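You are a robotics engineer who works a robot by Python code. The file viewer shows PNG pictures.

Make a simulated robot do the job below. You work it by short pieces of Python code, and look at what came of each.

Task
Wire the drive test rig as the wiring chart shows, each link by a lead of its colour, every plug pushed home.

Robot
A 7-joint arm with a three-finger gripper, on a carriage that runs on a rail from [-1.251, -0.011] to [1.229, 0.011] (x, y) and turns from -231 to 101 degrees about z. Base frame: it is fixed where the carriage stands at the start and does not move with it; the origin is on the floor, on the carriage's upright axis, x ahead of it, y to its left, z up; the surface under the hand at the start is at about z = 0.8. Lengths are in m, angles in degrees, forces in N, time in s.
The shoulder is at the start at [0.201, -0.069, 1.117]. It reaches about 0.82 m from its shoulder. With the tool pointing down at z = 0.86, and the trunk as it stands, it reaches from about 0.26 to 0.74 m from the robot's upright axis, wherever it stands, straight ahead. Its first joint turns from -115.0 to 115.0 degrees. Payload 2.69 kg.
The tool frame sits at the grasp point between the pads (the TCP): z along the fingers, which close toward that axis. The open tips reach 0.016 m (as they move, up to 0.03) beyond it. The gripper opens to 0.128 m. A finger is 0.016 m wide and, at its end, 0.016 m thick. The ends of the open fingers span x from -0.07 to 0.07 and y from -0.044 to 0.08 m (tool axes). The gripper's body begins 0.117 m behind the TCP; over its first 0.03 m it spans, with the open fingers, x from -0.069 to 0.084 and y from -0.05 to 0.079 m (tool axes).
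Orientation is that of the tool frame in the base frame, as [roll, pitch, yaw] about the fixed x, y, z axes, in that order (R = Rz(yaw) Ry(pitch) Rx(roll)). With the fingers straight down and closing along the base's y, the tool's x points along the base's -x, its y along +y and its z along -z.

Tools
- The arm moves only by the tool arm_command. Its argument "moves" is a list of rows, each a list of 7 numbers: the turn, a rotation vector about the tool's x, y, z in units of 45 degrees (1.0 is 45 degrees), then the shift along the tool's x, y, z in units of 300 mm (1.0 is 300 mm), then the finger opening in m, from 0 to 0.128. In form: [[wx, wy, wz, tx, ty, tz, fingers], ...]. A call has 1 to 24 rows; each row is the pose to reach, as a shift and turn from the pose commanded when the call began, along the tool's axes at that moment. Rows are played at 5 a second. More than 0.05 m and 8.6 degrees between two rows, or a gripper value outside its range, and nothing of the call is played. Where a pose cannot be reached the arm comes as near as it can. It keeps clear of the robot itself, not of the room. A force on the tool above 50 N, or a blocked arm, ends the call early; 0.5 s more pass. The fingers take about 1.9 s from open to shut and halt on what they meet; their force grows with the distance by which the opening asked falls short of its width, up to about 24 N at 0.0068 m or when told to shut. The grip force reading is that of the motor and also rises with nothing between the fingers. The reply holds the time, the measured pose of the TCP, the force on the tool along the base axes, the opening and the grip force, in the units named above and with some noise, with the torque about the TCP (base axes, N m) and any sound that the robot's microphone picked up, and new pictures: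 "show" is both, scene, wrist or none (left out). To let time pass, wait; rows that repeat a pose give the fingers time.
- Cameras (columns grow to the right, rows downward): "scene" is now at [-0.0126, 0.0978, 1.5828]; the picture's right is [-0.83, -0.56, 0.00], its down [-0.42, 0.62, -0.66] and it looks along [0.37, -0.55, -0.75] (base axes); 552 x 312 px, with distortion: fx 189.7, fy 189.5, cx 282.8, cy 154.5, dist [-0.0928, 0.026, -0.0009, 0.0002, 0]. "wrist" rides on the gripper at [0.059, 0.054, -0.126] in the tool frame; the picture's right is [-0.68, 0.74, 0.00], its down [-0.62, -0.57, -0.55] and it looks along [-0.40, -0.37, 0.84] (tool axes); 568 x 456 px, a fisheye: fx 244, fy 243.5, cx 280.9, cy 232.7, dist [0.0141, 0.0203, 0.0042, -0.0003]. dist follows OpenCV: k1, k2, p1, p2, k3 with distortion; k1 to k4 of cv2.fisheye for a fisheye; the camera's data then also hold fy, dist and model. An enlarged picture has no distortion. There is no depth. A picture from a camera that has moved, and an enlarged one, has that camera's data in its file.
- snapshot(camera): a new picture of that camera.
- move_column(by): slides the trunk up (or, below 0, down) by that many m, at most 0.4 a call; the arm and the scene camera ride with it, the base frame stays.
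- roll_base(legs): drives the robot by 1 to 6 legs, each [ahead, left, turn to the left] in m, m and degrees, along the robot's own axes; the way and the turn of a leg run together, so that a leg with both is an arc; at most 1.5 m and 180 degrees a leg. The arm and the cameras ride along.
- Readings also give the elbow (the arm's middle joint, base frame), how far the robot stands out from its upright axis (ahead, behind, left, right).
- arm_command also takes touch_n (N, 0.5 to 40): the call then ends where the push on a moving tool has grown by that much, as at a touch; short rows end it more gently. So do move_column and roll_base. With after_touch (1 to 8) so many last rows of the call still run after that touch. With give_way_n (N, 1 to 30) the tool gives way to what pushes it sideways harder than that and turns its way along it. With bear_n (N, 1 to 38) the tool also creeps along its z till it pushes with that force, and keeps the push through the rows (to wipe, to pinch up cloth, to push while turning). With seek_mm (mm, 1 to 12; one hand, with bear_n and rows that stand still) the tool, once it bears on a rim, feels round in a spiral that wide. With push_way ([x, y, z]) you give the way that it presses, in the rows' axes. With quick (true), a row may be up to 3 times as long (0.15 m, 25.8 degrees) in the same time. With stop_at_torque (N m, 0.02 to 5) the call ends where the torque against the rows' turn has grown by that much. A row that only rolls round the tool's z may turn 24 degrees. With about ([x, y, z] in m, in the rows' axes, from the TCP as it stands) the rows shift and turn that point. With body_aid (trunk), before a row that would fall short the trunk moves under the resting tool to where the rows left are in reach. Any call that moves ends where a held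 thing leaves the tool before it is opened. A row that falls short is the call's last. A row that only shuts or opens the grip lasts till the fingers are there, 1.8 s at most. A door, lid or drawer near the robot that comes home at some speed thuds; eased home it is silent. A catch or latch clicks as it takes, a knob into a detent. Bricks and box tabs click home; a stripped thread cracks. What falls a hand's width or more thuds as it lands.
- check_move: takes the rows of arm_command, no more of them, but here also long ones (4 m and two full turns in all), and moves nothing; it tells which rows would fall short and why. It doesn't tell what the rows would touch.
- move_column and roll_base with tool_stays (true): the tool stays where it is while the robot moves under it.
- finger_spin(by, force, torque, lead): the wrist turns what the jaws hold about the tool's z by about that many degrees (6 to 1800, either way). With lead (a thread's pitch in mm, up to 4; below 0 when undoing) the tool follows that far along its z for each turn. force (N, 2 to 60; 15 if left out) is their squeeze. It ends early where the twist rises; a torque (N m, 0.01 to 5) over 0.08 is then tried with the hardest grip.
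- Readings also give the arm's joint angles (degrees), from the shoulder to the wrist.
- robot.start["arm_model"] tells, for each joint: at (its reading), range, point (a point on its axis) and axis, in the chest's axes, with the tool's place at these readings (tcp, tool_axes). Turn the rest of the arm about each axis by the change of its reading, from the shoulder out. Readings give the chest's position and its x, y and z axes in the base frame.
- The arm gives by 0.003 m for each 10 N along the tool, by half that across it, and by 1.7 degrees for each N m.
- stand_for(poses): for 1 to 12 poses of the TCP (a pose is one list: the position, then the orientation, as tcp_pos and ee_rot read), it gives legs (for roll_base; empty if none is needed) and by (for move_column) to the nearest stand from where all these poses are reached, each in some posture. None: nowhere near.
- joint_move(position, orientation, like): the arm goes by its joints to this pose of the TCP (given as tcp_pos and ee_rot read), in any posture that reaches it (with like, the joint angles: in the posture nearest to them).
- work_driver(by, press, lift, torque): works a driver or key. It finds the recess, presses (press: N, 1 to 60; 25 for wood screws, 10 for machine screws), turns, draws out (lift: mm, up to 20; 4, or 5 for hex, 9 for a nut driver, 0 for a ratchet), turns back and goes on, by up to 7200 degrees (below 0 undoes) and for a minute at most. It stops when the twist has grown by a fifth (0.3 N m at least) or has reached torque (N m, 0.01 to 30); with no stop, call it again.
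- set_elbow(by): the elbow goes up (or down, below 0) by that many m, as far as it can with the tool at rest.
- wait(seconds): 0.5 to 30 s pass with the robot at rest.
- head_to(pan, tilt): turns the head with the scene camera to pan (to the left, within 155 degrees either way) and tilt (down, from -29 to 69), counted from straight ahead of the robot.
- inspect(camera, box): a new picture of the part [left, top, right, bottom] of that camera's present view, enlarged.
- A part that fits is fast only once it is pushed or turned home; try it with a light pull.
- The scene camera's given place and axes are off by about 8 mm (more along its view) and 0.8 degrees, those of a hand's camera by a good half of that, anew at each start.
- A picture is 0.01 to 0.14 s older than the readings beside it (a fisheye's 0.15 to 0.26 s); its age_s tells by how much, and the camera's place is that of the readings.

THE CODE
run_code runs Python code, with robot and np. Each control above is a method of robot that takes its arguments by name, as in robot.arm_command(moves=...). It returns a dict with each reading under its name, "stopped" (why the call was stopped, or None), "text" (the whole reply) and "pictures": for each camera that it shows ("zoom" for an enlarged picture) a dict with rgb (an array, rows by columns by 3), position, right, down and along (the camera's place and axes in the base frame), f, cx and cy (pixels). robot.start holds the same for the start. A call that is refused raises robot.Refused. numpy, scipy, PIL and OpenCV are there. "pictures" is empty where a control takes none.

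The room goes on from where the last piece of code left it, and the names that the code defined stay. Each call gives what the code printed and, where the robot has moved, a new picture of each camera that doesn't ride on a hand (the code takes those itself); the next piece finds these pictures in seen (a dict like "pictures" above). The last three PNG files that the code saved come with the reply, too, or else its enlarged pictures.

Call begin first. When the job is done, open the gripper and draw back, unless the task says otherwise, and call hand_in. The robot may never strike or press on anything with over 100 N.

Request:
begin()

```text
The code runs in /workdir/runs/start0.
time_s: 0.0
tcp_pos: [0.5518, -0.2773, 1.0557]
ee_rot: [179.9, 0.1, -179.9]
force: [-0.9, -0.1, -0.2]
torque: [-0.01, 0.0, 0.03]
gripper_width: 0.128
gripper_force: 0.0
joint angles: [25.9, 4.8, 30.0, 76.6, -25.5, 87.4, -56.2]
elbow: [0.3517, -0.1574, 1.3691]
trunk travel left (down, up): [-0.754, 0.236]
robot x, y, heading: [0.001, -0.0008, -0.0]
stands out: [1.44, 1.462, 0.234, 0.334]
chest position: [0.0007, -0.0001, 1.1368]
chest axes: [[1.0, 0.0, 0.0], [0.0, 1.0, 0.0], [0.0, 0.0, 1.0]]
head pan, tilt: [-56.3, 48.5]
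at 0 s; pictures: scene
```

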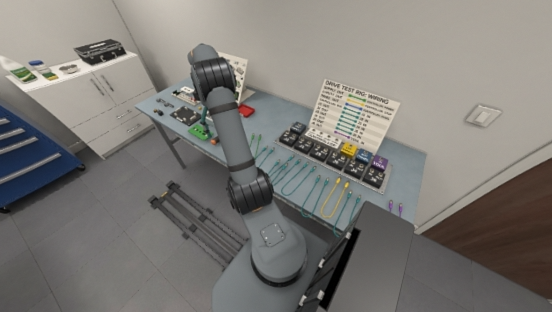

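```python
import json
print({k:v for k,v in robot.start.items() if k not in ('pictures','text')})
from PIL import Image
def save(p,name):
    Image.fromarray(p['rgb']).save(name)
r=robot.inspect(camera='scene',box=[305,70,405,160]); save(r['pictures']['zoom'],'a.png')
print({k:v for k,v in r['pictures']['zoom'].items() if k!='rgb'}, r['pictures']['zoom']['rgb'].shape)
r=robot.inspect(camera='scene',box=[240,110,420,240]); save(r['pictures']['zoom'],'b.png')
r=robot.snapshot(camera='wrist'); save(r['pictures']['wrist'],'c.png')
print({k:v for k,v in r['pictures']['wrist'].items() if k!='rgb'})
```

```text
{'stopped': None, 'time_s': 0.0, 'tcp_pos': [0.5518, -0.2773, 1.0557], 'ee_rot': [179.9, 0.1, -179.9], 'force': [-0.9, -0.1, -0.2], 'torque': [-0.01, 0.0, 0.03], 'gripper_width': 0.128, 'gripper_force': 0.0, 'joint angles': [25.9, 4.8, 30.0, 76.6, -25.5, 87.4, -56.2], 'elbow': [0.3517, -0.1574, 1.3691], 'trunk travel left (down, up)': [-0.754, 0.236], 'robot x, y, heading': [0.001, -0.0008, -0.0], 'stands out': [1.44, 1.462, 0.234, 0.334], 'chest position': [0.0007, -0.0001, 1.1368], 'chest axes': [[1.0, 0.0, 0.0], [0.0, 1.0, 0.0], [0.0, 0.0, 1.0]], 'head pan, tilt': [-56.3, 48.5], 'arm_model': {'at': [25.92, 4.76, 29.96, 76.57, -25.53, 87.38, -56.22], 'range': [[-112.0, 112.0], [-135.0, 135.0], [-18.0, 155.0], [2.0, 147.0], [-164.0, 164.0], [-164.0, 164.0], [-172.0, 172.0]], 'point': [[0.06, 0.0, -0.1], [0.2012, -0.0686, -0.02], [0.2012, -0.0686, 0.0], [0.3507, -0.1573, 0.2313], [0.4208, -0.1989, 0.2437], [0.5515, -0.2765, 0.1987], [0.5515, -0.2765, 0.1287]], 'axis': [[0.0, 0.0, -1.0], [0.0, 0.0, -1.0], [0.5103, 0.86, 0.0], [0.5103, 0.86, 0.0], [0.8245, -0.4892, -0.2845], [0.7198, 0.4815, -0.5001], [0.0, 0.0, -1.0]], 'slides': [False, False, False, False, False, False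, False], 'tcp': [0.5515, -0.2765, -0.0813], 'tool_axes': [[-1.0, 0.0001, 0.0], [0.0001, 1.0, 0.0], [0.0, 0.0, -1.0]]}}
{'position': array([-0.0126,  0.0978,  1.5828]), 'right': array([-0.8318, -0.555 ,  0.    ]), 'down': array([-0.4156,  0.6229, -0.6628]), 'along': array([ 0.3679, -0.5513, -0.7488]), 'f': 630.0, 'cx': 25.5, 'cy': 295.2, 'age_s': 0.053} (315, 552, 3)
{'position': array([ 0.4922, -0.2214,  1.1832]), 'right': array([6.769e-01, 7.360e-01, 3.000e-04]), 'down': array([ 0.615 , -0.5658,  0.5494]), 'along': array([ 0.4044, -0.3717, -0.8356]), 'f': 244.0, 'cx': 280.9, 'cy': 232.7, 'fy': 243.5, 'dist': array([ 0.0141,  0.0203,  0.0042, -0.0003]), 'model': 'fisheye', 'age_s': 0.256}
at 0 s; pictures: a.png, b.png, c.png
```

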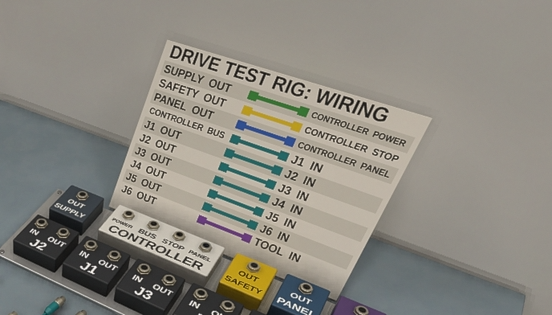

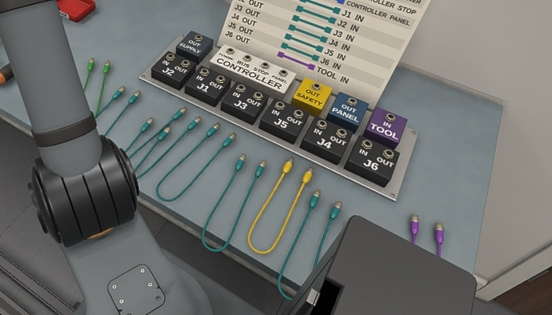

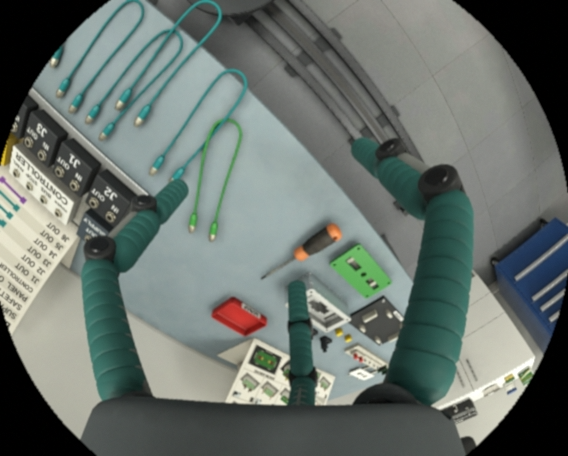

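```python
r=robot.head_to(pan=-90,tilt=52); print(r['text'])
p=r['pictures']['scene']; print({k:v for k,v in p.items() if k!='rgb'})
r=robot.inspect(camera='scene',box=[180,60,380,240]); save(r['pictures']['zoom'],'a.png')
r=robot.inspect(camera='scene',box=[215,60,315,130]); save(r['pictures']['zoom'],'b.png')
```

```text
time_s: 1.4
tcp_pos: [0.5518, -0.2773, 1.0557]
ee_rot: [179.9, 0.1, -179.9]
force: [-0.3, -0.9, 0.0]
torque: [-0.03, 0.0, 0.0]
gripper_width: 0.128
gripper_force: 0.1
joint angles: [25.9, 4.8, 30.0, 76.6, -25.5, 87.4, -56.2]
elbow: [0.3517, -0.1574, 1.3691]
trunk travel left (down, up): [-0.754, 0.236]
robot x, y, heading: [0.001, -0.0008, -0.0]
stands out: [1.44, 1.462, 0.219, 0.334]
chest position: [0.0007, -0.0001, 1.1368]
chest axes: [[1.0, 0.0, 0.0], [0.0, 1.0, 0.0], [0.0, 0.0, 1.0]]
head pan, tilt: [-89.9, 52.1]
{'position': array([-0.0598,  0.0872,  1.5776]), 'right': array([-1.    , -0.0017,  0.    ]), 'down': array([-0.0013,  0.7886, -0.6149]), 'along': array([ 0.001 , -0.6149, -0.7886]), 'f': 189.7, 'cx': 282.8, 'cy': 154.5, 'fy': 189.5, 'dist': array([-0.0928,  0.026 , -0.0009,  0.0002,  0.    ]), 'model': 'radial', 'age_s': 0.048}
at 1 s; pictures: scene, a.png, b.png
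```

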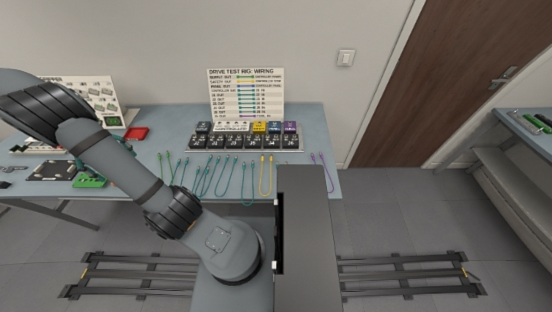

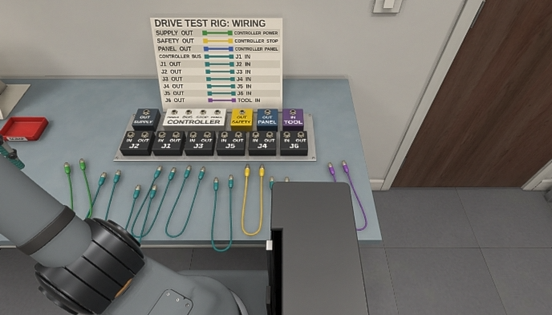

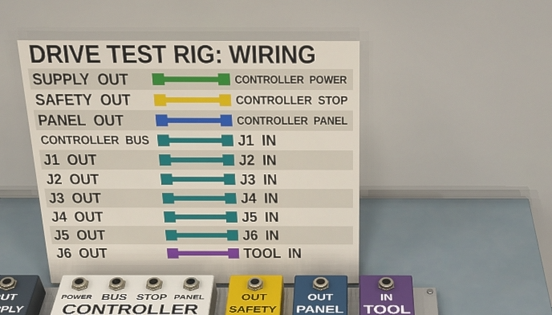

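```python
import cv2
from scipy.spatial.transform import Rotation as Rot
np.set_printoptions(precision=4,suppress=True,linewidth=150)
def camR(p):
    return np.array([p['right'],p['down'],p['along']],float).T
def ray(p,u,v):
    f=p['f']; fy=p.get('fy',f); K=np.array([[f,0,p['cx']],[0,fy,p['cy']],[0,0,1.]])
    pt=np.array([[[u,v]]],float)
    m=p.get('model')
    if m=='fisheye':
        xd=(u-p['cx'])/f; yd=(v-p['cy'])/fy; rd=np.hypot(xd,yd); k=p['dist']; th=rd
        for _ in range(20):
            g=th*(1+k[0]*th**2+k[1]*th**4+k[2]*th**6+k[3]*th**8)-rd
            dg=1+3*k[0]*th**2+5*k[1]*th**4+7*k[2]*th**6+9*k[3]*th**8
            th-=g/dg
        d=np.array([np.sin(th)*xd/max(rd,1e-9),np.sin(th)*yd/max(rd,1e-9),np.cos(th)])
    elif m=='radial':
        q=cv2.undistortPoints(pt,K,np.array(p['dist'],float))[0,0]; d=np.array([q[0],q[1],1])
    else:
        d=np.array([(u-p['cx'])/f,(v-p['cy'])/fy,1])
    d=camR(p)@d
    return np.array(p['position'],float),d/np.linalg.norm(d)
def onz(p,u,v,z):
    o,d=ray(p,u,v); return o+d*(z-o[2])/d[2]
def proj(p,X):
    X=np.atleast_2d(np.array(X,float)); c=(X-np.array(p['position']))@camR(p)
    f=p['f']; fy=p.get('fy',f); m=p.get('model')
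    if m=='fisheye':
        r=np.hypot(c[:,0],c[:,1]); th=np.arctan2(r,c[:,2]); k=p['dist']
        rd=th*(1+k[0]*th**2+k[1]*th**4+k[2]*th**6+k[3]*th**8)
        x=rd*c[:,0]/np.maximum(r,1e-12); y=rd*c[:,1]/np.maximum(r,1e-12)
    elif m=='radial':
        x=c[:,0]/c[:,2]; y=c[:,1]/c[:,2]; k=p['dist']; r2=x*x+y*y
        s=1+k[0]*r2+k[1]*r2**2+k[4]*r2**3
        x,y=x*s+2*k[2]*x*y+k[3]*(r2+2*x*x), y*s+k[2]*(r2+2*y*y)+2*k[3]*x*y
    else:
        x=c[:,0]/c[:,2]; y=c[:,1]/c[:,2]
    return np.stack([x*f+p['cx'],y*fy+p['cy']],1)
def tri(obs):
    A=np.zeros((3,3));b=np.zeros(3)
    rs=[ray(p,u,v) for p,u,v in obs]
    for o,d in rs:
        M=np.eye(3)-np.outer(d,d);A+=M;b+=M@o
    X=np.linalg.solve(A,b)
    return X,[np.linalg.norm(np.cross(X-o,d)) for o,d in rs]
p=seen['scene']
for n,(u,v) in dict(tl=(323,102),fr=(343,199),fl=(100,197),chart_bl=(211,122),rigFL=(186,151),rigFR=(305,151),green=(160,153),purple=(322,154),yel=(262,156),yelend=(265,195)).items():
    print(n,onz(p,u,v,0.8))
print(robot.start['text'])
```

```text
tl [-0.3282 -0.9672  0.8   ]
fr [-0.3269 -0.2682  0.8   ]
fl [ 0.8026 -0.2622  0.8   ]
chart_bl [ 0.3803 -0.7702  0.8   ]
rigFL [ 0.4642 -0.5419  0.8   ]
rigFR [-0.176  -0.5428  0.8   ]
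green [ 0.6081 -0.5278  0.8   ]
purple [-0.2638 -0.5227  0.8   ]
yel [ 0.0488 -0.5091  0.8   ]
yelend [ 0.0205 -0.2888  0.8   ]
time_s: 0.0
tcp_pos: [0.5518, -0.2773, 1.0557]
ee_rot: [179.9, 0.1, -179.9]
force: [-0.9, -0.1, -0.2]
torque: [-0.01, 0.0, 0.03]
gripper_width: 0.128
gripper_force: 0.0
joint angles: [25.9, 4.8, 30.0, 76.6, -25.5, 87.4, -56.2]
elbow: [0.3517, -0.1574, 1.3691]
trunk travel left (down, up): [-0.754, 0.236]
robot x, y, heading: [0.001, -0.0008, -0.0]
stands out: [1.44, 1.462, 0.234, 0.334]
chest position: [0.0007, -0.0001, 1.1368]
chest axes: [[1.0, 0.0, 0.0], [0.0, 1.0, 0.0], [0.0, 0.0, 1.0]]
head pan, tilt: [-56.3, 48.5]
at 1 s; pictures: none, as the robot has not moved
```

```python
r=robot.head_to(pan=-30,tilt=69); save(r['pictures']['scene'],'a.png')
r=robot.head_to(pan=-120,tilt=60); save(r['pictures']['scene'],'b.png')
r=robot.head_to(pan=-90,tilt=52)
r=robot.inspect(camera='wrist',box=[100,0,400,200]); save(r['pictures']['zoom'],'c.png')
print(r['pictures']['zoom']['rgb'].shape)
print(robot.stand_for(poses=[[0.1,-0.72,0.92,180,0,90],[0.1,-0.5,0.82,180,0,90]]))
```

```text
(568, 568, 3)
{'stopped': None, 'text': 'legs: [[0.0, 0.0, -60.0]]\nby: 0.1', 'legs': [[0.0, 0.0, -60.0]], 'by': 0.1, 'pictures': {}}
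at 6 s; pictures: scene, a.png, b.png, c.png
```

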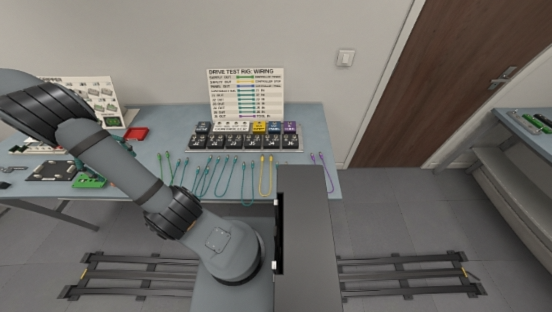

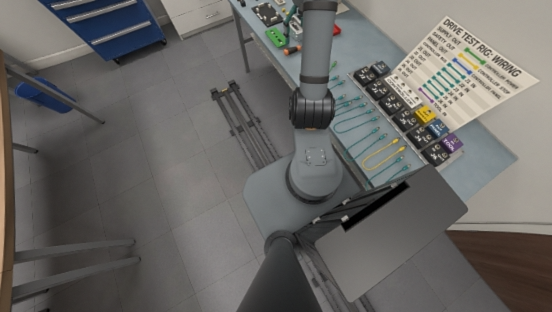

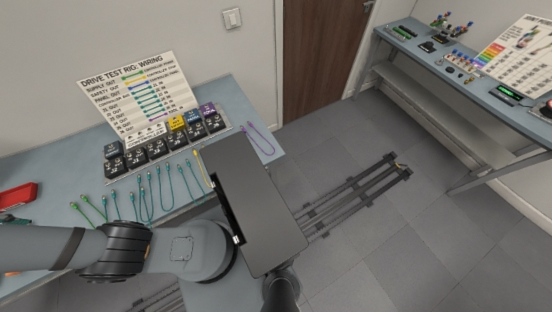

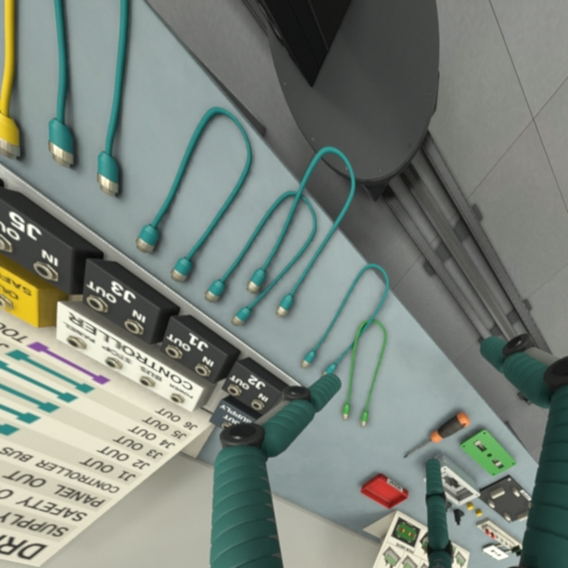

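```python
r=robot.move_column(by=0.08); print(r['stopped'])
r=robot.roll_base(legs=[[0,0,-50]]); print(r['text'])
r=robot.head_to(pan=-35,tilt=50)
r=robot.snapshot(camera='wrist'); save(r['pictures']['wrist'],'c.png'); W0=r['pictures']['wrist']
```

```text
None
time_s: 10.5
tcp_pos: [0.1399, -0.6015, 1.1355]
ee_rot: [179.8, 0.0, 129.7]
force: [0.9, 0.4, -0.3]
torque: [0.02, -0.01, 0.04]
gripper_width: 0.128
gripper_force: 0.1
joint angles: [25.9, 4.9, 30.0, 76.6, -25.3, 87.3, -56.4]
elbow: [0.1016, -0.3696, 1.4463]
trunk travel left (down, up): [-0.834, 0.156]
robot x, y, heading: [-0.0019, -0.0011, -50.2]
stands out: [1.004, 1.018, 1.192, 1.209]
chest position: [-0.0008, -0.0007, 1.2166]
chest axes: [[0.6391, -0.7691, 0.0001], [0.7691, 0.6391, 0.0004], [-0.0003, -0.0002, 1.0]]
head pan, tilt: [-90.0, 52.0]
at 12 s; pictures: scene, c.png
```

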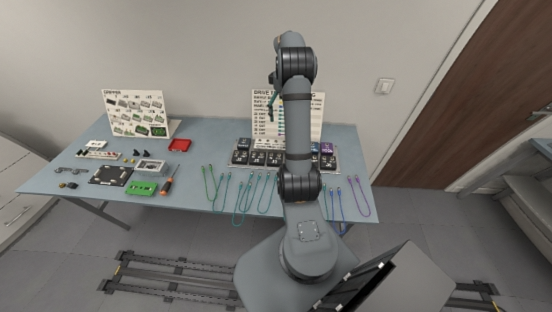

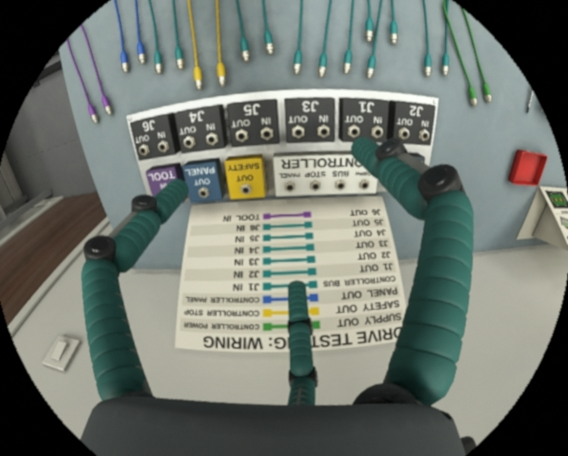

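```python
def zoom(box,name=None,cam='wrist'):
    r=robot.inspect(camera=cam,box=[int(round(b)) for b in box]); p=r['pictures']['zoom']
    if name: save(p,name)
    return p
Z1=zoom([225,20,325,100],'a.png'); Z2=zoom([270,85,400,205],'b.png'); Z3=zoom([120,85,280,210],'c.png')
print({k:v for k,v in Z1.items() if k!='rgb'})
```

```text
{'position': array([ 0.1443, -0.5199,  1.2635]), 'right': array([ 0.9988, -0.0492, -0.0006]), 'down': array([-0.0408, -0.8353,  0.5481]), 'along': array([-0.0274, -0.5475, -0.8363]), 'f': 995.6, 'cx': 317.1, 'cy': 1167.0, 'age_s': 0.247}
at 12 s; pictures: a.png, b.png, c.png
```

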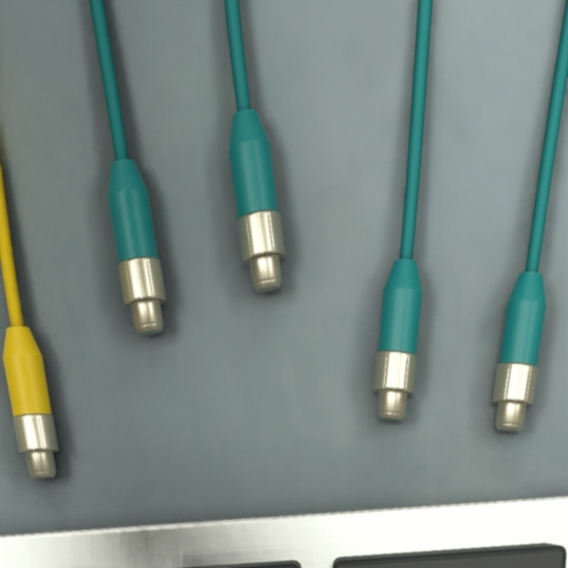

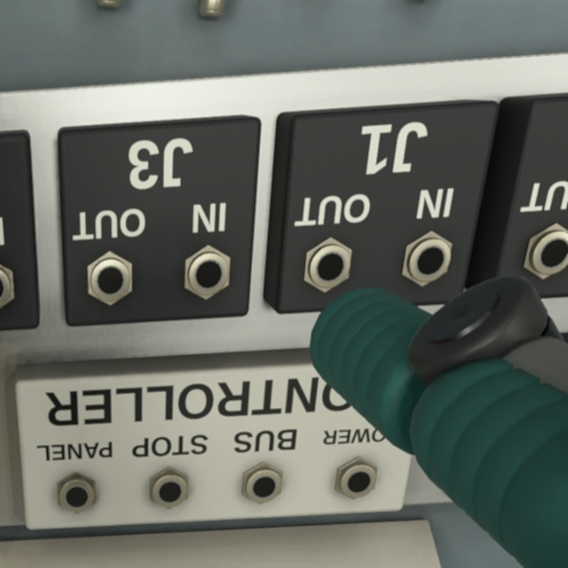

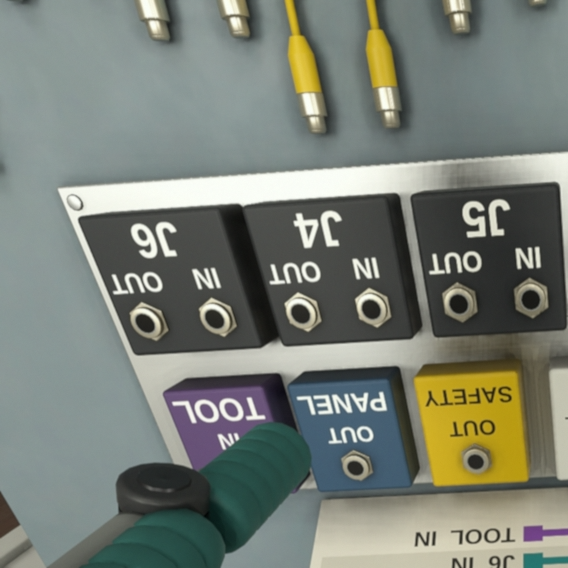

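```python
import time
ST={'r':None,'g':0.128}
def upd(r):
    if 'tcp_pos' in r: ST['r']=r
    return r
def pose(r=None):
    r=r or ST['r']
    return np.array(r['tcp_pos'],float), Rot.from_euler('xyz',r['ee_rot'],degrees=True).as_matrix()
def eul(R): return Rot.from_matrix(R).as_euler('xyz',degrees=True)
def brief(r=None):
    r=r or ST['r']
    print('t',r['time_s'],'p',r['tcp_pos'],'e',r['ee_rot'],'F',r['force'],'T',r['torque'],'w',r['gripper_width'],r['gripper_force'],'q',r['joint angles'],'stop:',r['stopped'])
def mkrows(P0,R0,path,g):
    rows=[]
    for i,(P,R) in enumerate(path):
        w=Rot.from_matrix(R0.T@R).as_rotvec(degrees=True)/45
        t=R0.T@(P-P0)/0.3
        gi=g[i] if isinstance(g,(list,np.ndarray)) else g
        rows.append([*map(float,w),*map(float,t),float(gi)])
    return rows
def interp(P0,R0,P1,R1,step=0.03,ang=6,nmin=1):
    rv=Rot.from_matrix(R0.T@R1).as_rotvec()
    n=int(max(nmin,np.ceil(np.linalg.norm(P1-P0)/step),np.ceil(np.degrees(np.linalg.norm(rv))/ang)))
    return [(P0+(P1-P0)*k/n,R0@Rot.from_rotvec(rv*k/n).as_matrix()) for k in range(1,n+1)]
def play(path,g=None,**kw):
    if g is None: g=ST['g']
    P0,R0=pose(); r=None
    for i in range(0,len(path),24):
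        ch=path[i:i+24]
        r=upd(robot.arm_command(moves=mkrows(P0,R0,ch,g),**kw)); ST['g']=g
        if r['stopped']: print('STOPPED:',r['stopped']); break
        P0,R0=ch[-1]
    return r
def goto(P=None,R=None,g=None,step=0.03,ang=6,**kw):
    P0,R0=pose()
    P=P0 if P is None else np.array(P,float); R=R0 if R is None else R
    r=play(interp(P0,R0,P,R,step,ang),g,**kw)
    P1,R1=pose(); e=np.linalg.norm(P1-P); a=np.degrees(Rot.from_matrix(R1.T@R).magnitude())
    if (e>0.003 or a>1.2) and not r['stopped']: print('goto off by',e,a); print(r['text'])
    return r
def grip(g,n=1):
    ST['g']=g
    return upd(robot.arm_command(moves=[[0,0,0,0,0,0,g]]*n))
def check(P,R,g=None):
    P0,R0=pose()
    return robot.check_move(moves=mkrows(P0,R0,[(np.array(P,float),R)],ST['g'] if g is None else g))['text']
def snap(name=None,cam='wrist'):
    p=robot.snapshot(camera=cam)['pictures'][cam]
    p['tool']=pose()
    if name: save(p,name)
    return p
def zoom(box,name=None,cam='wrist'):
    r=robot.inspect(camera=cam,box=[int(round(b)) for b in box]); p=r['pictures']['zoom']
    p['tool']=pose()
    if name: save(p,name)
    return p
def Rdown(yaw): return Rot.from_euler('xyz',[180,0,yaw],degrees=True).as_matrix()
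upd(robot.wait(seconds=0.5)); brief()
W0['tool']=pose()
for z in (Z1,Z2,Z3): z['tool']=pose()
G={}
grip(0.05); brief(); G[50]=snap('a.png')
grip(0.015); brief(); G[15]=snap('b.png')
grip(0.0); brief(); G[0]=snap('c.png')
```

```text
t 12.7 p [0.1403, -0.6008, 1.1359] e [180.0, 0.0, 129.8] F [1.0, -0.8, 0.0] T [0.0, 0.02, -0.01] w 0.128 0.0 q [25.8, 4.9, 30.0, 76.6, -25.5, 87.3, -56.2] stop: None
t 14.0 p [0.1403, -0.6008, 1.1359] e [180.0, 0.0, 129.8] F [0.1, 1.3, -0.4] T [0.01, 0.04, 0.0] w 0.0504 0.0 q [25.8, 4.9, 30.0, 76.6, -25.5, 87.3, -56.2] stop: None
t 14.8 p [0.1403, -0.6008, 1.1359] e [180.0, 0.0, 129.8] F [-0.3, -0.2, 0.1] T [0.01, 0.0, -0.05] w 0.0154 0.0 q [25.8, 4.9, 30.0, 76.6, -25.5, 87.3, -56.2] stop: None
t 15.4 p [0.1403, -0.6008, 1.1359] e [180.0, 0.0, 129.8] F [-0.3, 0.8, 0.0] T [-0.02, -0.04, 0.02] w 0.0025 18.0 q [25.8, 4.9, 30.0, 76.6, -25.5, 87.3, -56.2] stop: None
at 15 s; pictures: scene, a.png, b.png, c.png
```

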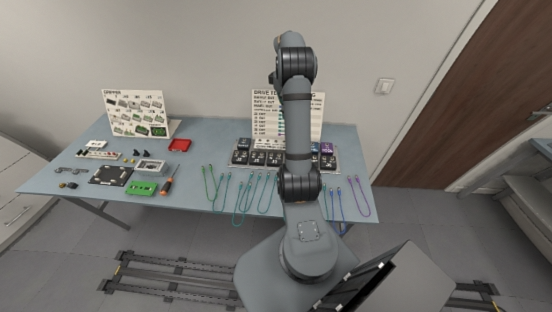

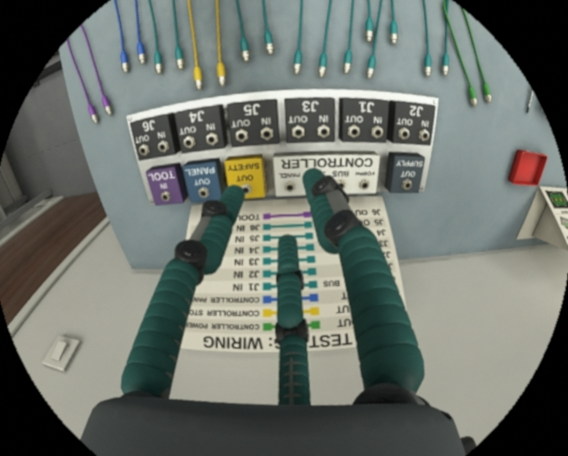

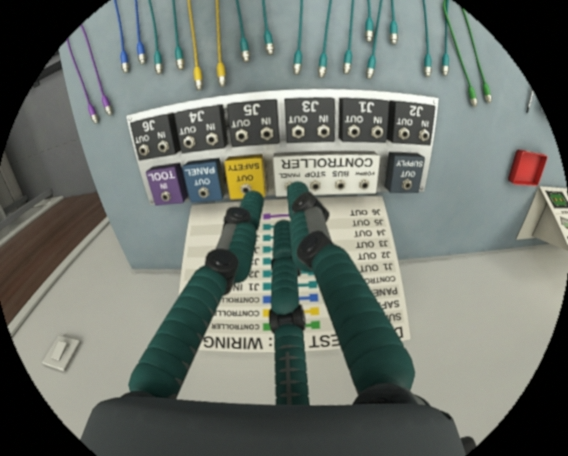

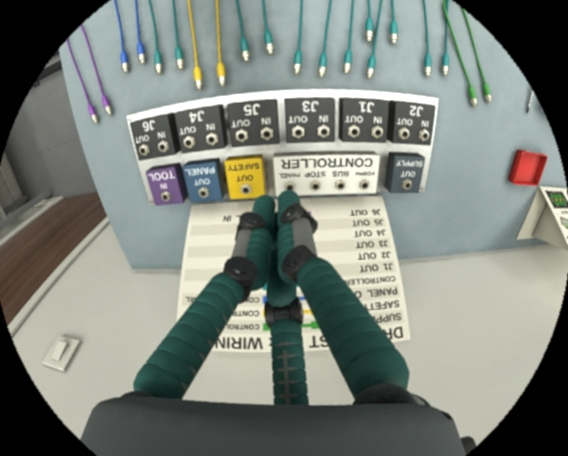

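```python
ZG=zoom([225,165,345,285],'g0.png')
grip(0.128)
V=[]
goto([0.14,-0.56,1.05],Rdown(132.5)); brief(); V.append(snap('a.png'))
goto([0.30,-0.56,1.05],Rdown(132.5)); brief(); V.append(snap('b.png'))
```

```text
t 18.6 p [0.141, -0.5593, 1.0485] e [179.9, 0.0, 132.4] F [0.6, -0.2, 0.1] T [0.0, 0.03, -0.01] w 0.1278 0.1 q [22.8, 8.1, 28.4, 101.9, -15.5, 58.1, -49.1] stop: None
t 20.4 p [0.2982, -0.5599, 1.0518] e [-180.0, -0.1, 132.4] F [0.5, 0.4, -0.7] T [0.02, 0.02, -0.01] w 0.1278 0.1 q [11.2, 2.3, 37.4, 84.4, -18.8, 68.5, -34.9] stop: None
at 20 s; pictures: scene, g0.png, a.png, b.png
```

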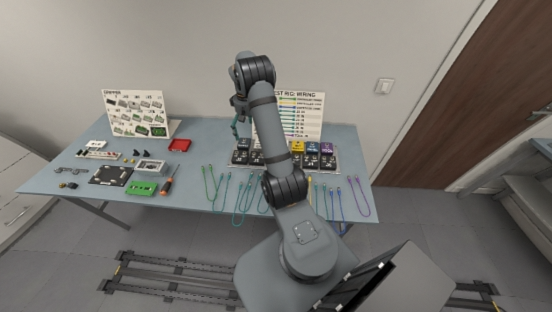

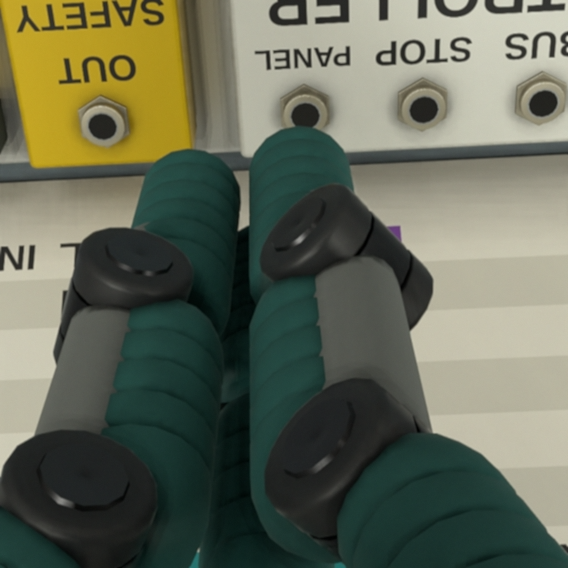

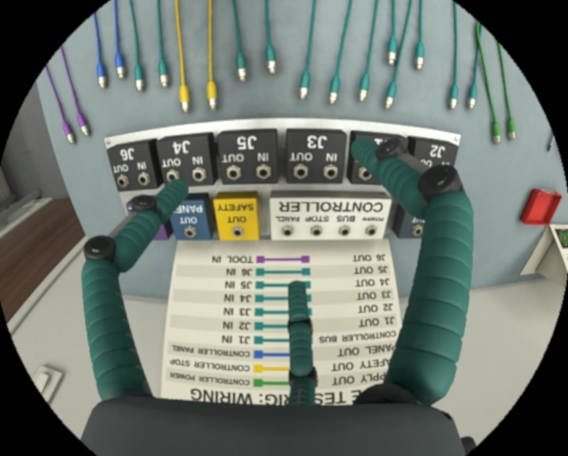

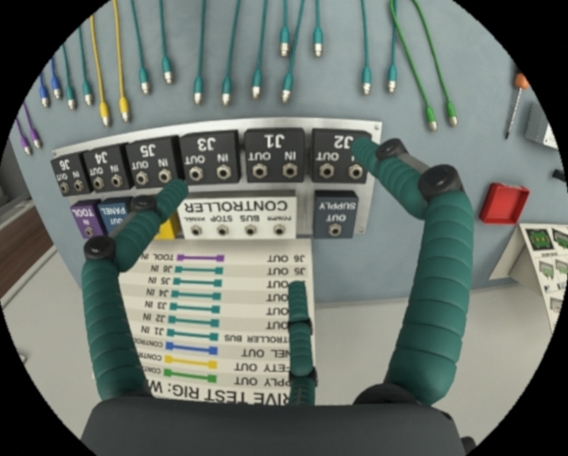

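```python
upd(robot.wait(seconds=0.5)); brief()
A,B=V
pts={'J3OUT':[(W0,298,131),(A,301,171),(B,195,172)],'CBUS':[(W0,340,184),(A,345,230),(B,250,230)],'SAF':[(W0,245,188),(A,238,231)],
'plugtip':[(W0,297,74),(A,303,99),(B,198,104)],'greentip':[(W0,474,105),(A,497,142),(B,434,130)]}
for k,o in pts.items(): print(k,*tri(o))
```

```text
t 20.9 p [0.2984, -0.5599, 1.0518] e [179.9, 0.0, 132.4] F [-0.5, 0.4, 0.5] T [-0.06, 0.03, 0.01] w 0.1278 0.0 q [11.2, 2.3, 37.4, 84.5, -18.7, 68.4, -35.0] stop: None
J3OUT [ 0.17   -0.5897  0.8449] [np.float64(0.0007205683372080776), np.float64(0.0014681040555106122), np.float64(0.001741978609149851)]
CBUS [ 0.2466 -0.6899  0.8462] [np.float64(0.0008534730247696325), np.float64(0.0008679125443338165), np.float64(0.00042032437735138367)]
SAF [ 0.0714 -0.6891  0.8501] [np.float64(0.0016804401963199486), np.float64(0.0016804401963199322)]
plugtip [ 0.1738 -0.491   0.8064] [np.float64(0.00038258510434937355), np.float64(0.0003780684720432293), np.float64(0.00017200575506379489)]
greentip [ 0.5488 -0.5166  0.81  ] [np.float64(0.000672001575776562), np.float64(0.0011526901155057508), np.float64(0.0005595776158587991)]
at 21 s; pictures: scene
```

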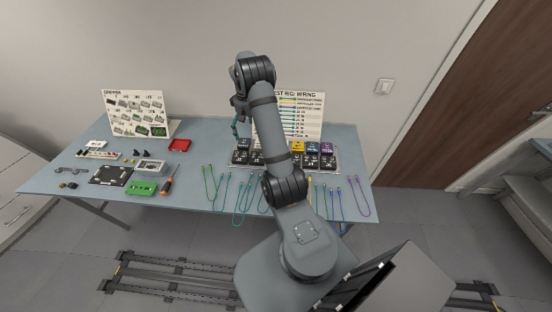

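```python
px={'J6OUT':(143,150),'J6IN':(161,147),'J4OUT':(189,142),'J4IN':(211,139),'J5OUT':(241,135),'J5IN':(267,133),'J3OUT':(298,131),'J3IN':(325,131),'J1OUT':(354,131),'J1IN':(377,131),'J2OUT':(404,133),'J2IN':(424,135),
'TOOL':(165,195),'PANEL':(203,192),'SAFETY':(246,189),'CPANEL':(289,186),'CSTOP':(315,185),'CBUS':(340,184),'CPOWER':(364,184),'SUPPLY':(407,184)}
SK={k:onz(W0,*v,0.846) for k,v in px.items()}
for k,v in SK.items(): print(k,v)
def zoomat(X,half=0.02,name=None,base=None):
    b=base or snap()
    u,v=proj(b,X)[0]; d=np.linalg.norm(np.array(X)-b['position']); h=max(half/d*b['f'],20)
    return zoom([max(0,u-h),max(0,v-h),min(568,u+h),min(456,v+h)],name)
b=snap()
z=zoomat(SK['J1OUT'],0.015,'a.png',b); print(z['f'],z['rgb'].shape,z['age_s'])
z=zoomat(SK['CBUS'],0.015,'b.png',b); print(z['f'])
z=zoomat([0.215,-0.465,0.807],0.05,'c.png',b); print(z['f']); ZP=z
```

```text
J6OUT [-0.1201 -0.5938  0.846 ]
J6IN [-0.08   -0.5942  0.846 ]
J4OUT [-0.0226 -0.593   0.846 ]
J4IN [ 0.019  -0.5927  0.846 ]
J5OUT [ 0.0726 -0.5911  0.846 ]
J5IN [ 0.1171 -0.591   0.846 ]
J3OUT [ 0.1694 -0.59    0.846 ]
J3IN [ 0.2154 -0.5907  0.846 ]
J1OUT [ 0.2665 -0.5901  0.846 ]
J1IN [ 0.309  -0.5885  0.846 ]
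J2OUT [ 0.3629 -0.589   0.846 ]
J2IN [ 0.4062 -0.5895  0.846 ]
TOOL [-0.0967 -0.6916  0.846 ]
PANEL [-0.0139 -0.6926  0.846 ]
SAFETY [ 0.0706 -0.6929  0.846 ]
CPANEL [ 0.1505 -0.6913  0.846 ]
CSTOP [ 0.1986 -0.6911  0.846 ]
CBUS [ 0.2458 -0.6902  0.846 ]
CPOWER [ 0.2931 -0.6907  0.846 ]
SUPPLY [ 0.3856 -0.6901  0.846 ]
2118.9 (568, 568, 3) 0.251
2118.9
1313.5
at 21 s; pictures: a.png, b.png, c.png
```

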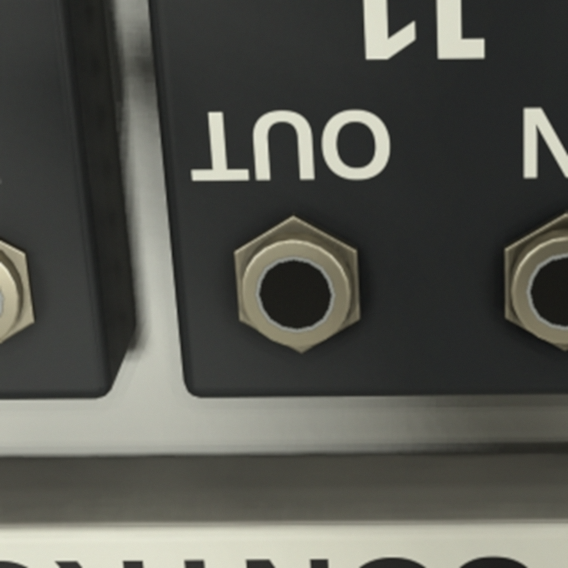

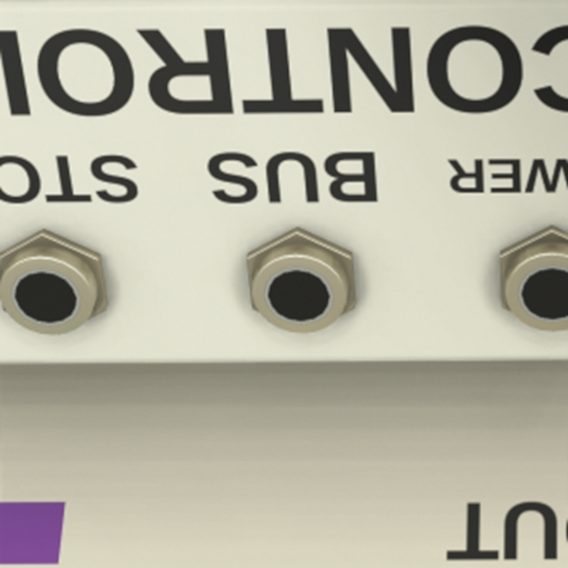

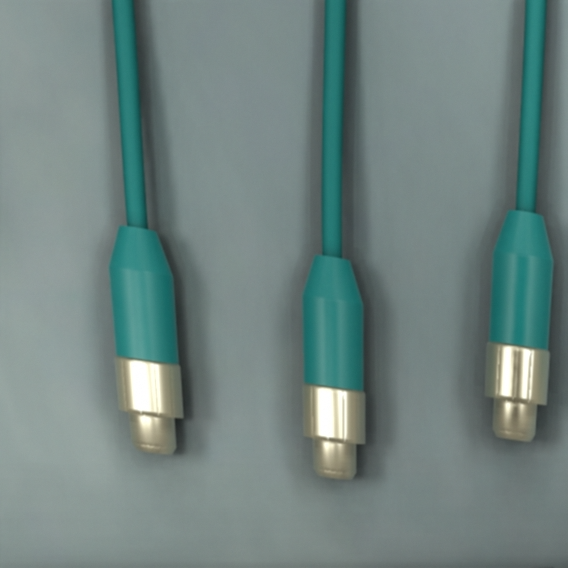

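```python
for n,uv in dict(rear=(333,257),taper=(333,297),col0=(334,387),col1=(335,440),tip=(335,477),l=(303,340),r=(364,340),cl=(303,410),cr=(366,410),tl=(313,455),tr=(357,455),cabl=(324,200),cabr=(343,200)).items(): print(n,onz(ZP,*uv,0.807))
# chart corners
print(tri([(W0,176,349),(A,163,392)]), tri([(W0,191,205),(A,176,247)]))
def find_socket(z,X,rad=0.005):
    img=z['rgb']; g=cv2.GaussianBlur(img.astype(np.float32).max(2),(0,0),1.0)
    ring=np.array([X+rad*np.array([np.cos(t),np.sin(t),0]) for t in np.linspace(0,2*np.pi,24,endpoint=False)])
    q=proj(z,ring); area=cv2.contourArea(q.astype(np.float32)); c0=q.mean(0)
    best=None
    for th in (70,85,55):
        m=(g<th).astype(np.uint8)
        cs,_=cv2.findContours(m,cv2.RETR_LIST,cv2.CHAIN_APPROX_NONE)
        for c in cs:
            a=cv2.contourArea(c)
            if len(c)<20 or not 0.6*area<a<1.5*area: continue
            e=cv2.fitEllipse(c); ea=np.pi*e[1][0]*e[1][1]/4
            if abs(a/ea-1)>0.03: continue
            ce=np.array(e[0]); 
            if not(0<=ce[0]<g.shape[1] and 0<=ce[1]<g.shape[0]) or g[int(ce[1]),int(ce[0])]>th: continue
            d=np.linalg.norm(ce-c0)
            if d>2.5*np.sqrt(area/np.pi): continue
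            if best is None or d<best[0]: best=(d,ce,a/area)
        if best: break
    return best
OBS=[]
def collect(keys=None,maxd=0.48):
    upd(robot.wait(seconds=0.5)); b=snap(); n=[]
    for k in keys or SK:
        X=SK[k]; u,v=proj(b,X)[0]
        if np.linalg.norm(X-b['position'])>maxd or np.hypot(u-281,v-233)>215 or v>385 or v<22: continue
        z=zoomat(X,0.015,None,b); f=find_socket(z,X)
        if f:
            zz={kk:vv for kk,vv in z.items() if kk!='rgb'}; OBS.append((k,zz,f[1],ST['r']['time_s'])); n.append((k,round(f[2],2)))
    return n
t=time.time(); print(collect(), time.time()-t, ST['r']['time_s'])
```

```text
rear [ 0.2221 -0.4537  0.807 ]
taper [ 0.2211 -0.4611  0.807 ]
col0 [ 0.2188 -0.4783  0.807 ]
col1 [ 0.2176 -0.489   0.807 ]
tip [ 0.2165 -0.4967  0.807 ]
l [ 0.2129 -0.4692  0.807 ]
r [ 0.2271 -0.4692  0.807 ]
cl [ 0.2108 -0.4829  0.807 ]
cr [ 0.2258 -0.483   0.807 ]
tl [ 0.2118 -0.4921  0.807 ]
tr [ 0.2225 -0.4922  0.807 ]
cabl [ 0.2216 -0.4436  0.807 ]
cabr [ 0.2258 -0.4436  0.807 ]
(array([-0.0904, -0.9464,  1.0313]), [np.float64(0.0012791310761887315), np.float64(0.0012791310761887)]) (array([-0.0329, -0.7068,  0.8709]), [np.float64(0.0008392119933754162), np.float64(0.0008392119933753242)])
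[('J4OUT', 1.15), ('J4IN', 1.18), ('J5OUT', 1.11), ('J5IN', 1.1), ('J3OUT', 1.15), ('J3IN', 1.17), ('J1OUT', 1.19), ('J1IN', 1.18), ('J2OUT', 1.18), ('J2IN', 1.19), ('CPANEL', 1.1), ('CSTOP', 1.12), ('CBUS', 1.12), ('CPOWER', 1.15), ('SUPPLY', 1.14)] 18.27147912979126 21.4
at 21 s; pictures: scene, 059_zoom.png, 060_zoom.png, 061_zoom.png
```

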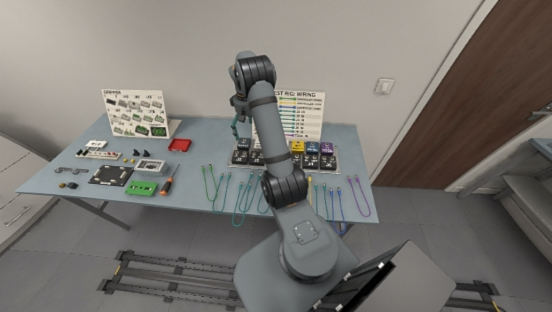

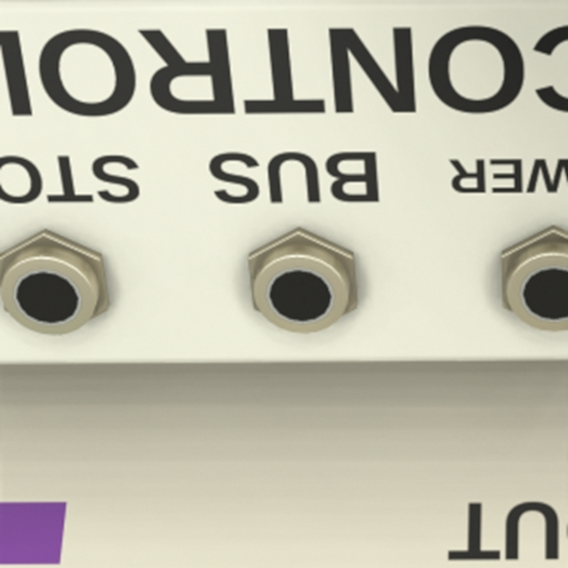

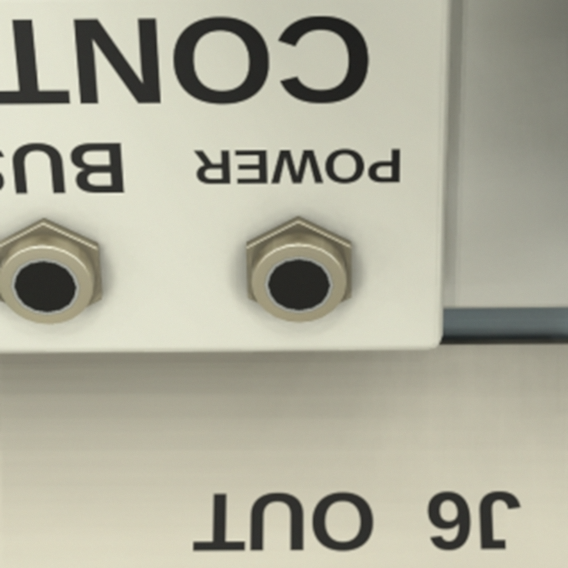

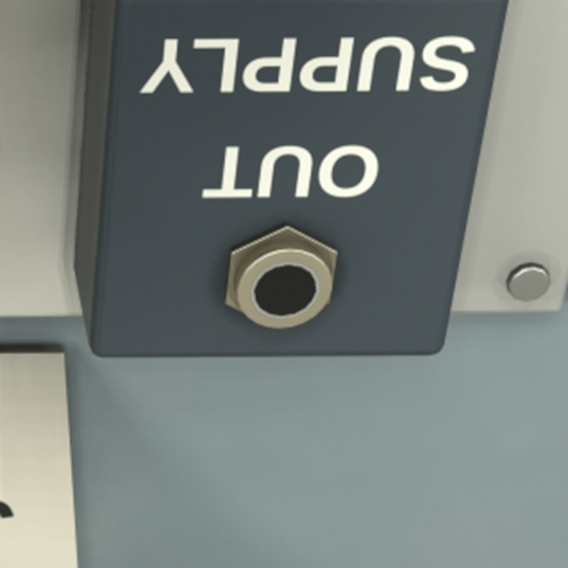

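```python
def tiny():
    Image.fromarray(np.zeros((8,8,3),np.uint8)).save('t.png')
for P,yaw in [([0.33,-0.58,0.98],90),([0.22,-0.60,0.98],180),([0.10,-0.60,0.98],132),([-0.02,-0.60,0.99],90)]:
    print(check(P,Rdown(yaw)))
    goto(P,Rdown(yaw)); brief(); print(collect(maxd=0.40))
snap('a.png')
```

```text
every row is in reach
t 23.5 p [0.3325, -0.5803, 0.9801] e [-180.0, -0.1, 89.8] F [0.1, 0.3, 0.8] T [-0.01, 0.03, 0.0] w 0.1278 0.0 q [4.6, 8.6, 51.2, 75.2, -16.9, 62.8, 9.6] stop: None
[('J5IN', 1.14), ('J3OUT', 1.15), ('J3IN', 1.15), ('J1OUT', 1.18), ('J1IN', 1.22), ('J2OUT', 1.21), ('J2IN', 1.24), ('CPANEL', 1.13), ('CSTOP', 1.13), ('CBUS', 1.14), ('CPOWER', 1.17), ('SUPPLY', 1.21)]
every row is in reach
t 27.4 p [0.2194, -0.6, 0.9824] e [-179.9, -0.2, 180.0] F [0.2, 0.0, -0.2] T [0.01, 0.0, -0.01] w 0.1278 0.1 q [23.5, -2.5, 45.6, 86.9, -14.9, 55.3, -85.7] stop: None
[('J5OUT', 1.19), ('J5IN', 1.19), ('J3OUT', 1.22), ('J3IN', 1.22), ('J1OUT', 1.19), ('J1IN', 1.15), ('J2OUT', 1.12), ('J2IN', 1.11), ('SAFETY', 1.18), ('CSTOP', 1.19), ('CBUS', 1.18), ('CPOWER', 1.15), ('SUPPLY', 1.11)]
every row is in reach
goto off by 0.003471310991541942 0.3740256085610115
time_s: 30.1
tcp_pos: [0.099, -0.6009, 0.9768]
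ee_rot: [179.8, 0.3, 131.9]
force: [0.6, -0.1, 0.8]
torque: [0.0, 0.01, 0.03]
gripper_width: 0.1278
gripper_force: 0.0
joint angles: [26.6, 9.7, 42.2, 95.4, -12.4, 49.2, -51.6]
elbow: [0.0872, -0.4174, 1.4046]
joints allow a turn about the tool's z of: [240.0, -130.0]
trunk travel left (down, up): [-0.834, 0.156]
robot x, y, heading: [-0.0019, -0.0011, -50.1]
stands out: [1.005, 1.019, 1.191, 1.208]
chest position: [-0.0005, -0.0004, 1.2166]
chest axes: [[0.6396, -0.7687, 0.0001], [0.7687, 0.6396, 0.0], [0.0, 0.0001, 1.0]]
head pan, tilt: [-35.0, 50.0]
t 30.1 p [0.099, -0.6009, 0.9768] e [179.8, 0.3, 131.9] F [0.6, -0.1, 0.8] T [0.0, 0.01, 0.03] w 0.1278 0.0 q [26.6, 9.7, 42.2, 95.4, -12.4, 49.2, -51.6] stop: None
[('J6OUT', 1.15), ('J6IN', 1.16), ('J4OUT', 1.16), ('J4IN', 1.19), ('J5OUT', 1.19), ('J5IN', 1.21), ('J3OUT', 1.18), ('J2OUT', 1.13), ('PANEL', 1.12), ('SAFETY', 1.15), ('CPANEL', 1.15), ('CSTOP', 1.15), ('CBUS', 1.17), ('CPOWER', 1.15)]
every row is in reach
t 32.6 p [-0.0215, -0.5993, 0.9916] e [-179.8, 0.1, 89.8] F [0.3, -0.1, 0.3] T [0.01, 0.04, 0.02] w 0.1278 0.1 q [31.2, 20.2, 41.2, 93.4, -14.2, 52.7, -25.1] stop: None
[('J6OUT', 1.17), ('J6IN', 1.21), ('J4OUT', 1.18), ('J4IN', 1.2), ('J5OUT', 1.17), ('J5IN', 1.19), ('TOOL', 1.13), ('PANEL', 1.16), ('CPANEL', 1.2)]
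at 33 s; pictures: scene, a.png
```

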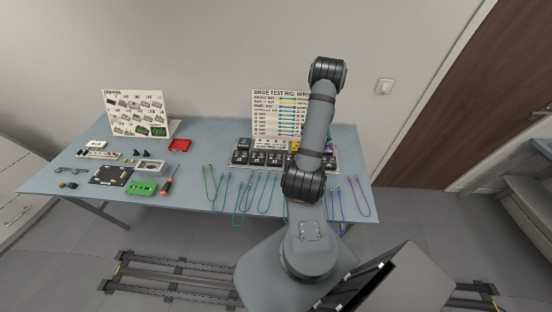

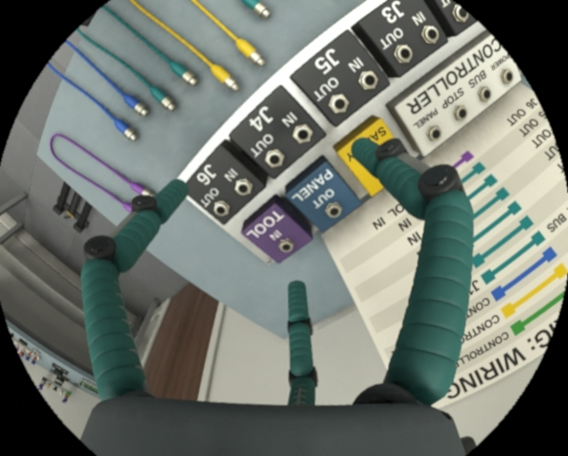

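```python
def Rw(ax,a): return Rot.from_rotvec(np.array(ax,float)/np.linalg.norm(ax)*np.radians(a)).as_matrix()
for P,R in [([0.02,-0.63,0.97],Rw([0,1,0],25)@Rdown(132)),([0.15,-0.60,0.97],Rw([0,1,0],-25)@Rdown(132)),([0.20,-0.64,0.96],Rw([1,0,0],-25)@Rdown(200))]:
    c=check(P,R); print(c)
    if 'every row' not in c: continue
    goto(P,R); brief(); print(collect(maxd=0.40))
from scipy.optimize import least_squares
keys=list(SK)
def camfix(p,c):
    q=dict(p); Rc=camR(p); 
    U,_,Vt=np.linalg.svd(Rc); Rc=U@Vt
    Rn=Rc@Rot.from_rotvec(c[:3]).as_matrix()
    q['position']=np.array(p['position'])+Rc@c[3:6]; q['right'],q['down'],q['along']=Rn.T
    return q
def res(x):
    c=x[:6]; S=x[6:].reshape(-1,3); out=[]
    for k,z,uv,t in OBS:
        o,d=ray(camfix(z,c),*uv); e=S[keys.index(k)]-o
        out.extend((e-d*(e@d))*1000)
    out.extend((S[:,2]-S[:,2].mean())*1000*1.0)
    return np.array(out)
x0=np.r_[np.zeros(6),np.array([SK[k] for k in keys]).ravel()]
s=least_squares(res,x0,loss='soft_l1',f_scale=0.5,x_scale=0.001)
print('rms0',res(x0).std(),'rms',res(s.x).std()); CAL=s.x[:6]; print(np.degrees(CAL[:3]),CAL[3:]*1000)
S=s.x[6:].reshape(-1,3)
for k,v in zip(keys,S): print(k,v)
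rr=res(s.x)[:3*len(OBS)].reshape(-1,3); ts=np.array([o[3] for o in OBS])
for t in np.unique(ts): print(t,(ts==t).sum(),rr[ts==t].mean(0),rr[ts==t].std(0))
snap('a.png')
```

```text
every row is in reach
t 35.3 p [0.022, -0.6297, 0.9693] e [-161.2, -16.3, 129.1] F [-0.4, -0.2, -0.2] T [-0.01, 0.01, 0.0] w 0.1278 0.0 q [23.5, 8.8, 52.3, 83.1, -48.0, 61.7, -30.0] stop: None
[('J6OUT', 1.14), ('J6IN', 1.17), ('J4OUT', 1.16), ('J4IN', 1.17), ('J5IN', 1.2), ('J3OUT', 1.17), ('TOOL', 1.09), ('PANEL', 1.1), ('SAFETY', 1.17)]
every row is in reach
t 38.0 p [0.1499, -0.6, 0.9688] e [161.0, 16.3, 129.8] F [-0.4, -0.6, -0.7] T [-0.02, 0.0, -0.01] w 0.1278 0.2 q [35.4, 7.0, 46.3, 97.3, 23.3, 51.6, -87.4] stop: None
[('J4IN', 1.18), ('J5OUT', 1.16), ('J5IN', 1.2), ('J3OUT', 1.18), ('J3IN', 1.2), ('J1OUT', 1.17), ('SAFETY', 1.16), ('CPANEL', 1.14), ('CSTOP', 1.13), ('CBUS', 1.16), ('CPOWER', 1.13)]
every row is in reach
t 41.7 p [0.1996, -0.6398, 0.9623] e [-156.6, -8.3, -161.8] F [-0.8, 0.1, -0.9] T [0.05, -0.03, 0.0] w 0.1278 0.1 q [-3.1, 34.1, 43.1, 108.0, -42.5, 6.7, -63.0] stop: None
[('J5IN', 1.19), ('J3OUT', 1.17), ('J1OUT', 1.16), ('J1IN', 1.12), ('J2OUT', 1.11), ('J2IN', 1.12), ('SAFETY', 1.16), ('CPANEL', 1.16), ('CSTOP', 1.14), ('CBUS', 1.11), ('CPOWER', 1.1), ('SUPPLY', 1.08)]
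rms0 1.8902643388997076 rms 0.4024578299639841
[-0.3333  0.0495 -0.1641] [ 0.9201  1.2929 -6.175 ]
J6OUT [-0.1225 -0.5961  0.848 ]
J6IN [-0.0787 -0.5956  0.848 ]
J4OUT [-0.0249 -0.5949  0.8479]
J4IN [ 0.0191 -0.5942  0.848 ]
J5OUT [ 0.0729 -0.5937  0.8481]
J5IN [ 0.117  -0.5933  0.8478]
J3OUT [ 0.1711 -0.5928  0.848 ]
J3IN [ 0.2148 -0.5925  0.8479]
J1OUT [ 0.2692 -0.5917  0.8481]
J1IN [ 0.3131 -0.5914  0.8481]
J2OUT [ 0.3673 -0.5907  0.8484]
J2IN [ 0.4111 -0.5903  0.8483]
TOOL [-0.0999 -0.6987  0.8481]
PANEL [-0.0148 -0.6978  0.848 ]
SAFETY [ 0.0702 -0.6967  0.8481]
CPANEL [ 0.1534 -0.696   0.848 ]
CSTOP [ 0.2014 -0.6955  0.8481]
CBUS [ 0.2495 -0.695   0.8482]
CPOWER [ 0.2975 -0.6945  0.8482]
SUPPLY [ 0.3903 -0.6937  0.8482]
21.4 15 [ 0.7203 -0.0833 -0.0188] [0.4092 0.0886 0.1559]
24.0 12 [-0.5265  0.6417  0.0039] [0.1361 0.3023 0.1858]
27.9 13 [0.5974 0.1412 0.1613] [0.2268 0.1072 0.1994]
30.6 14 [-0.6777  0.2035  0.0134] [0.2035 0.189  0.2843]
33.1 9 [ 0.3017 -0.2708  0.0547] [0.0896 0.0858 0.1303]
35.8 9 [ 0.2534  0.0643 -0.094 ] [0.1375 0.1047 0.0997]
38.5 11 [-0.0584 -0.2798  0.1436] [0.1523 0.0904 0.0784]
42.2 12 [-0.5234 -0.3324 -0.2894] [0.2399 0.188  0.325 ]
at 42 s; pictures: scene, a.png
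```

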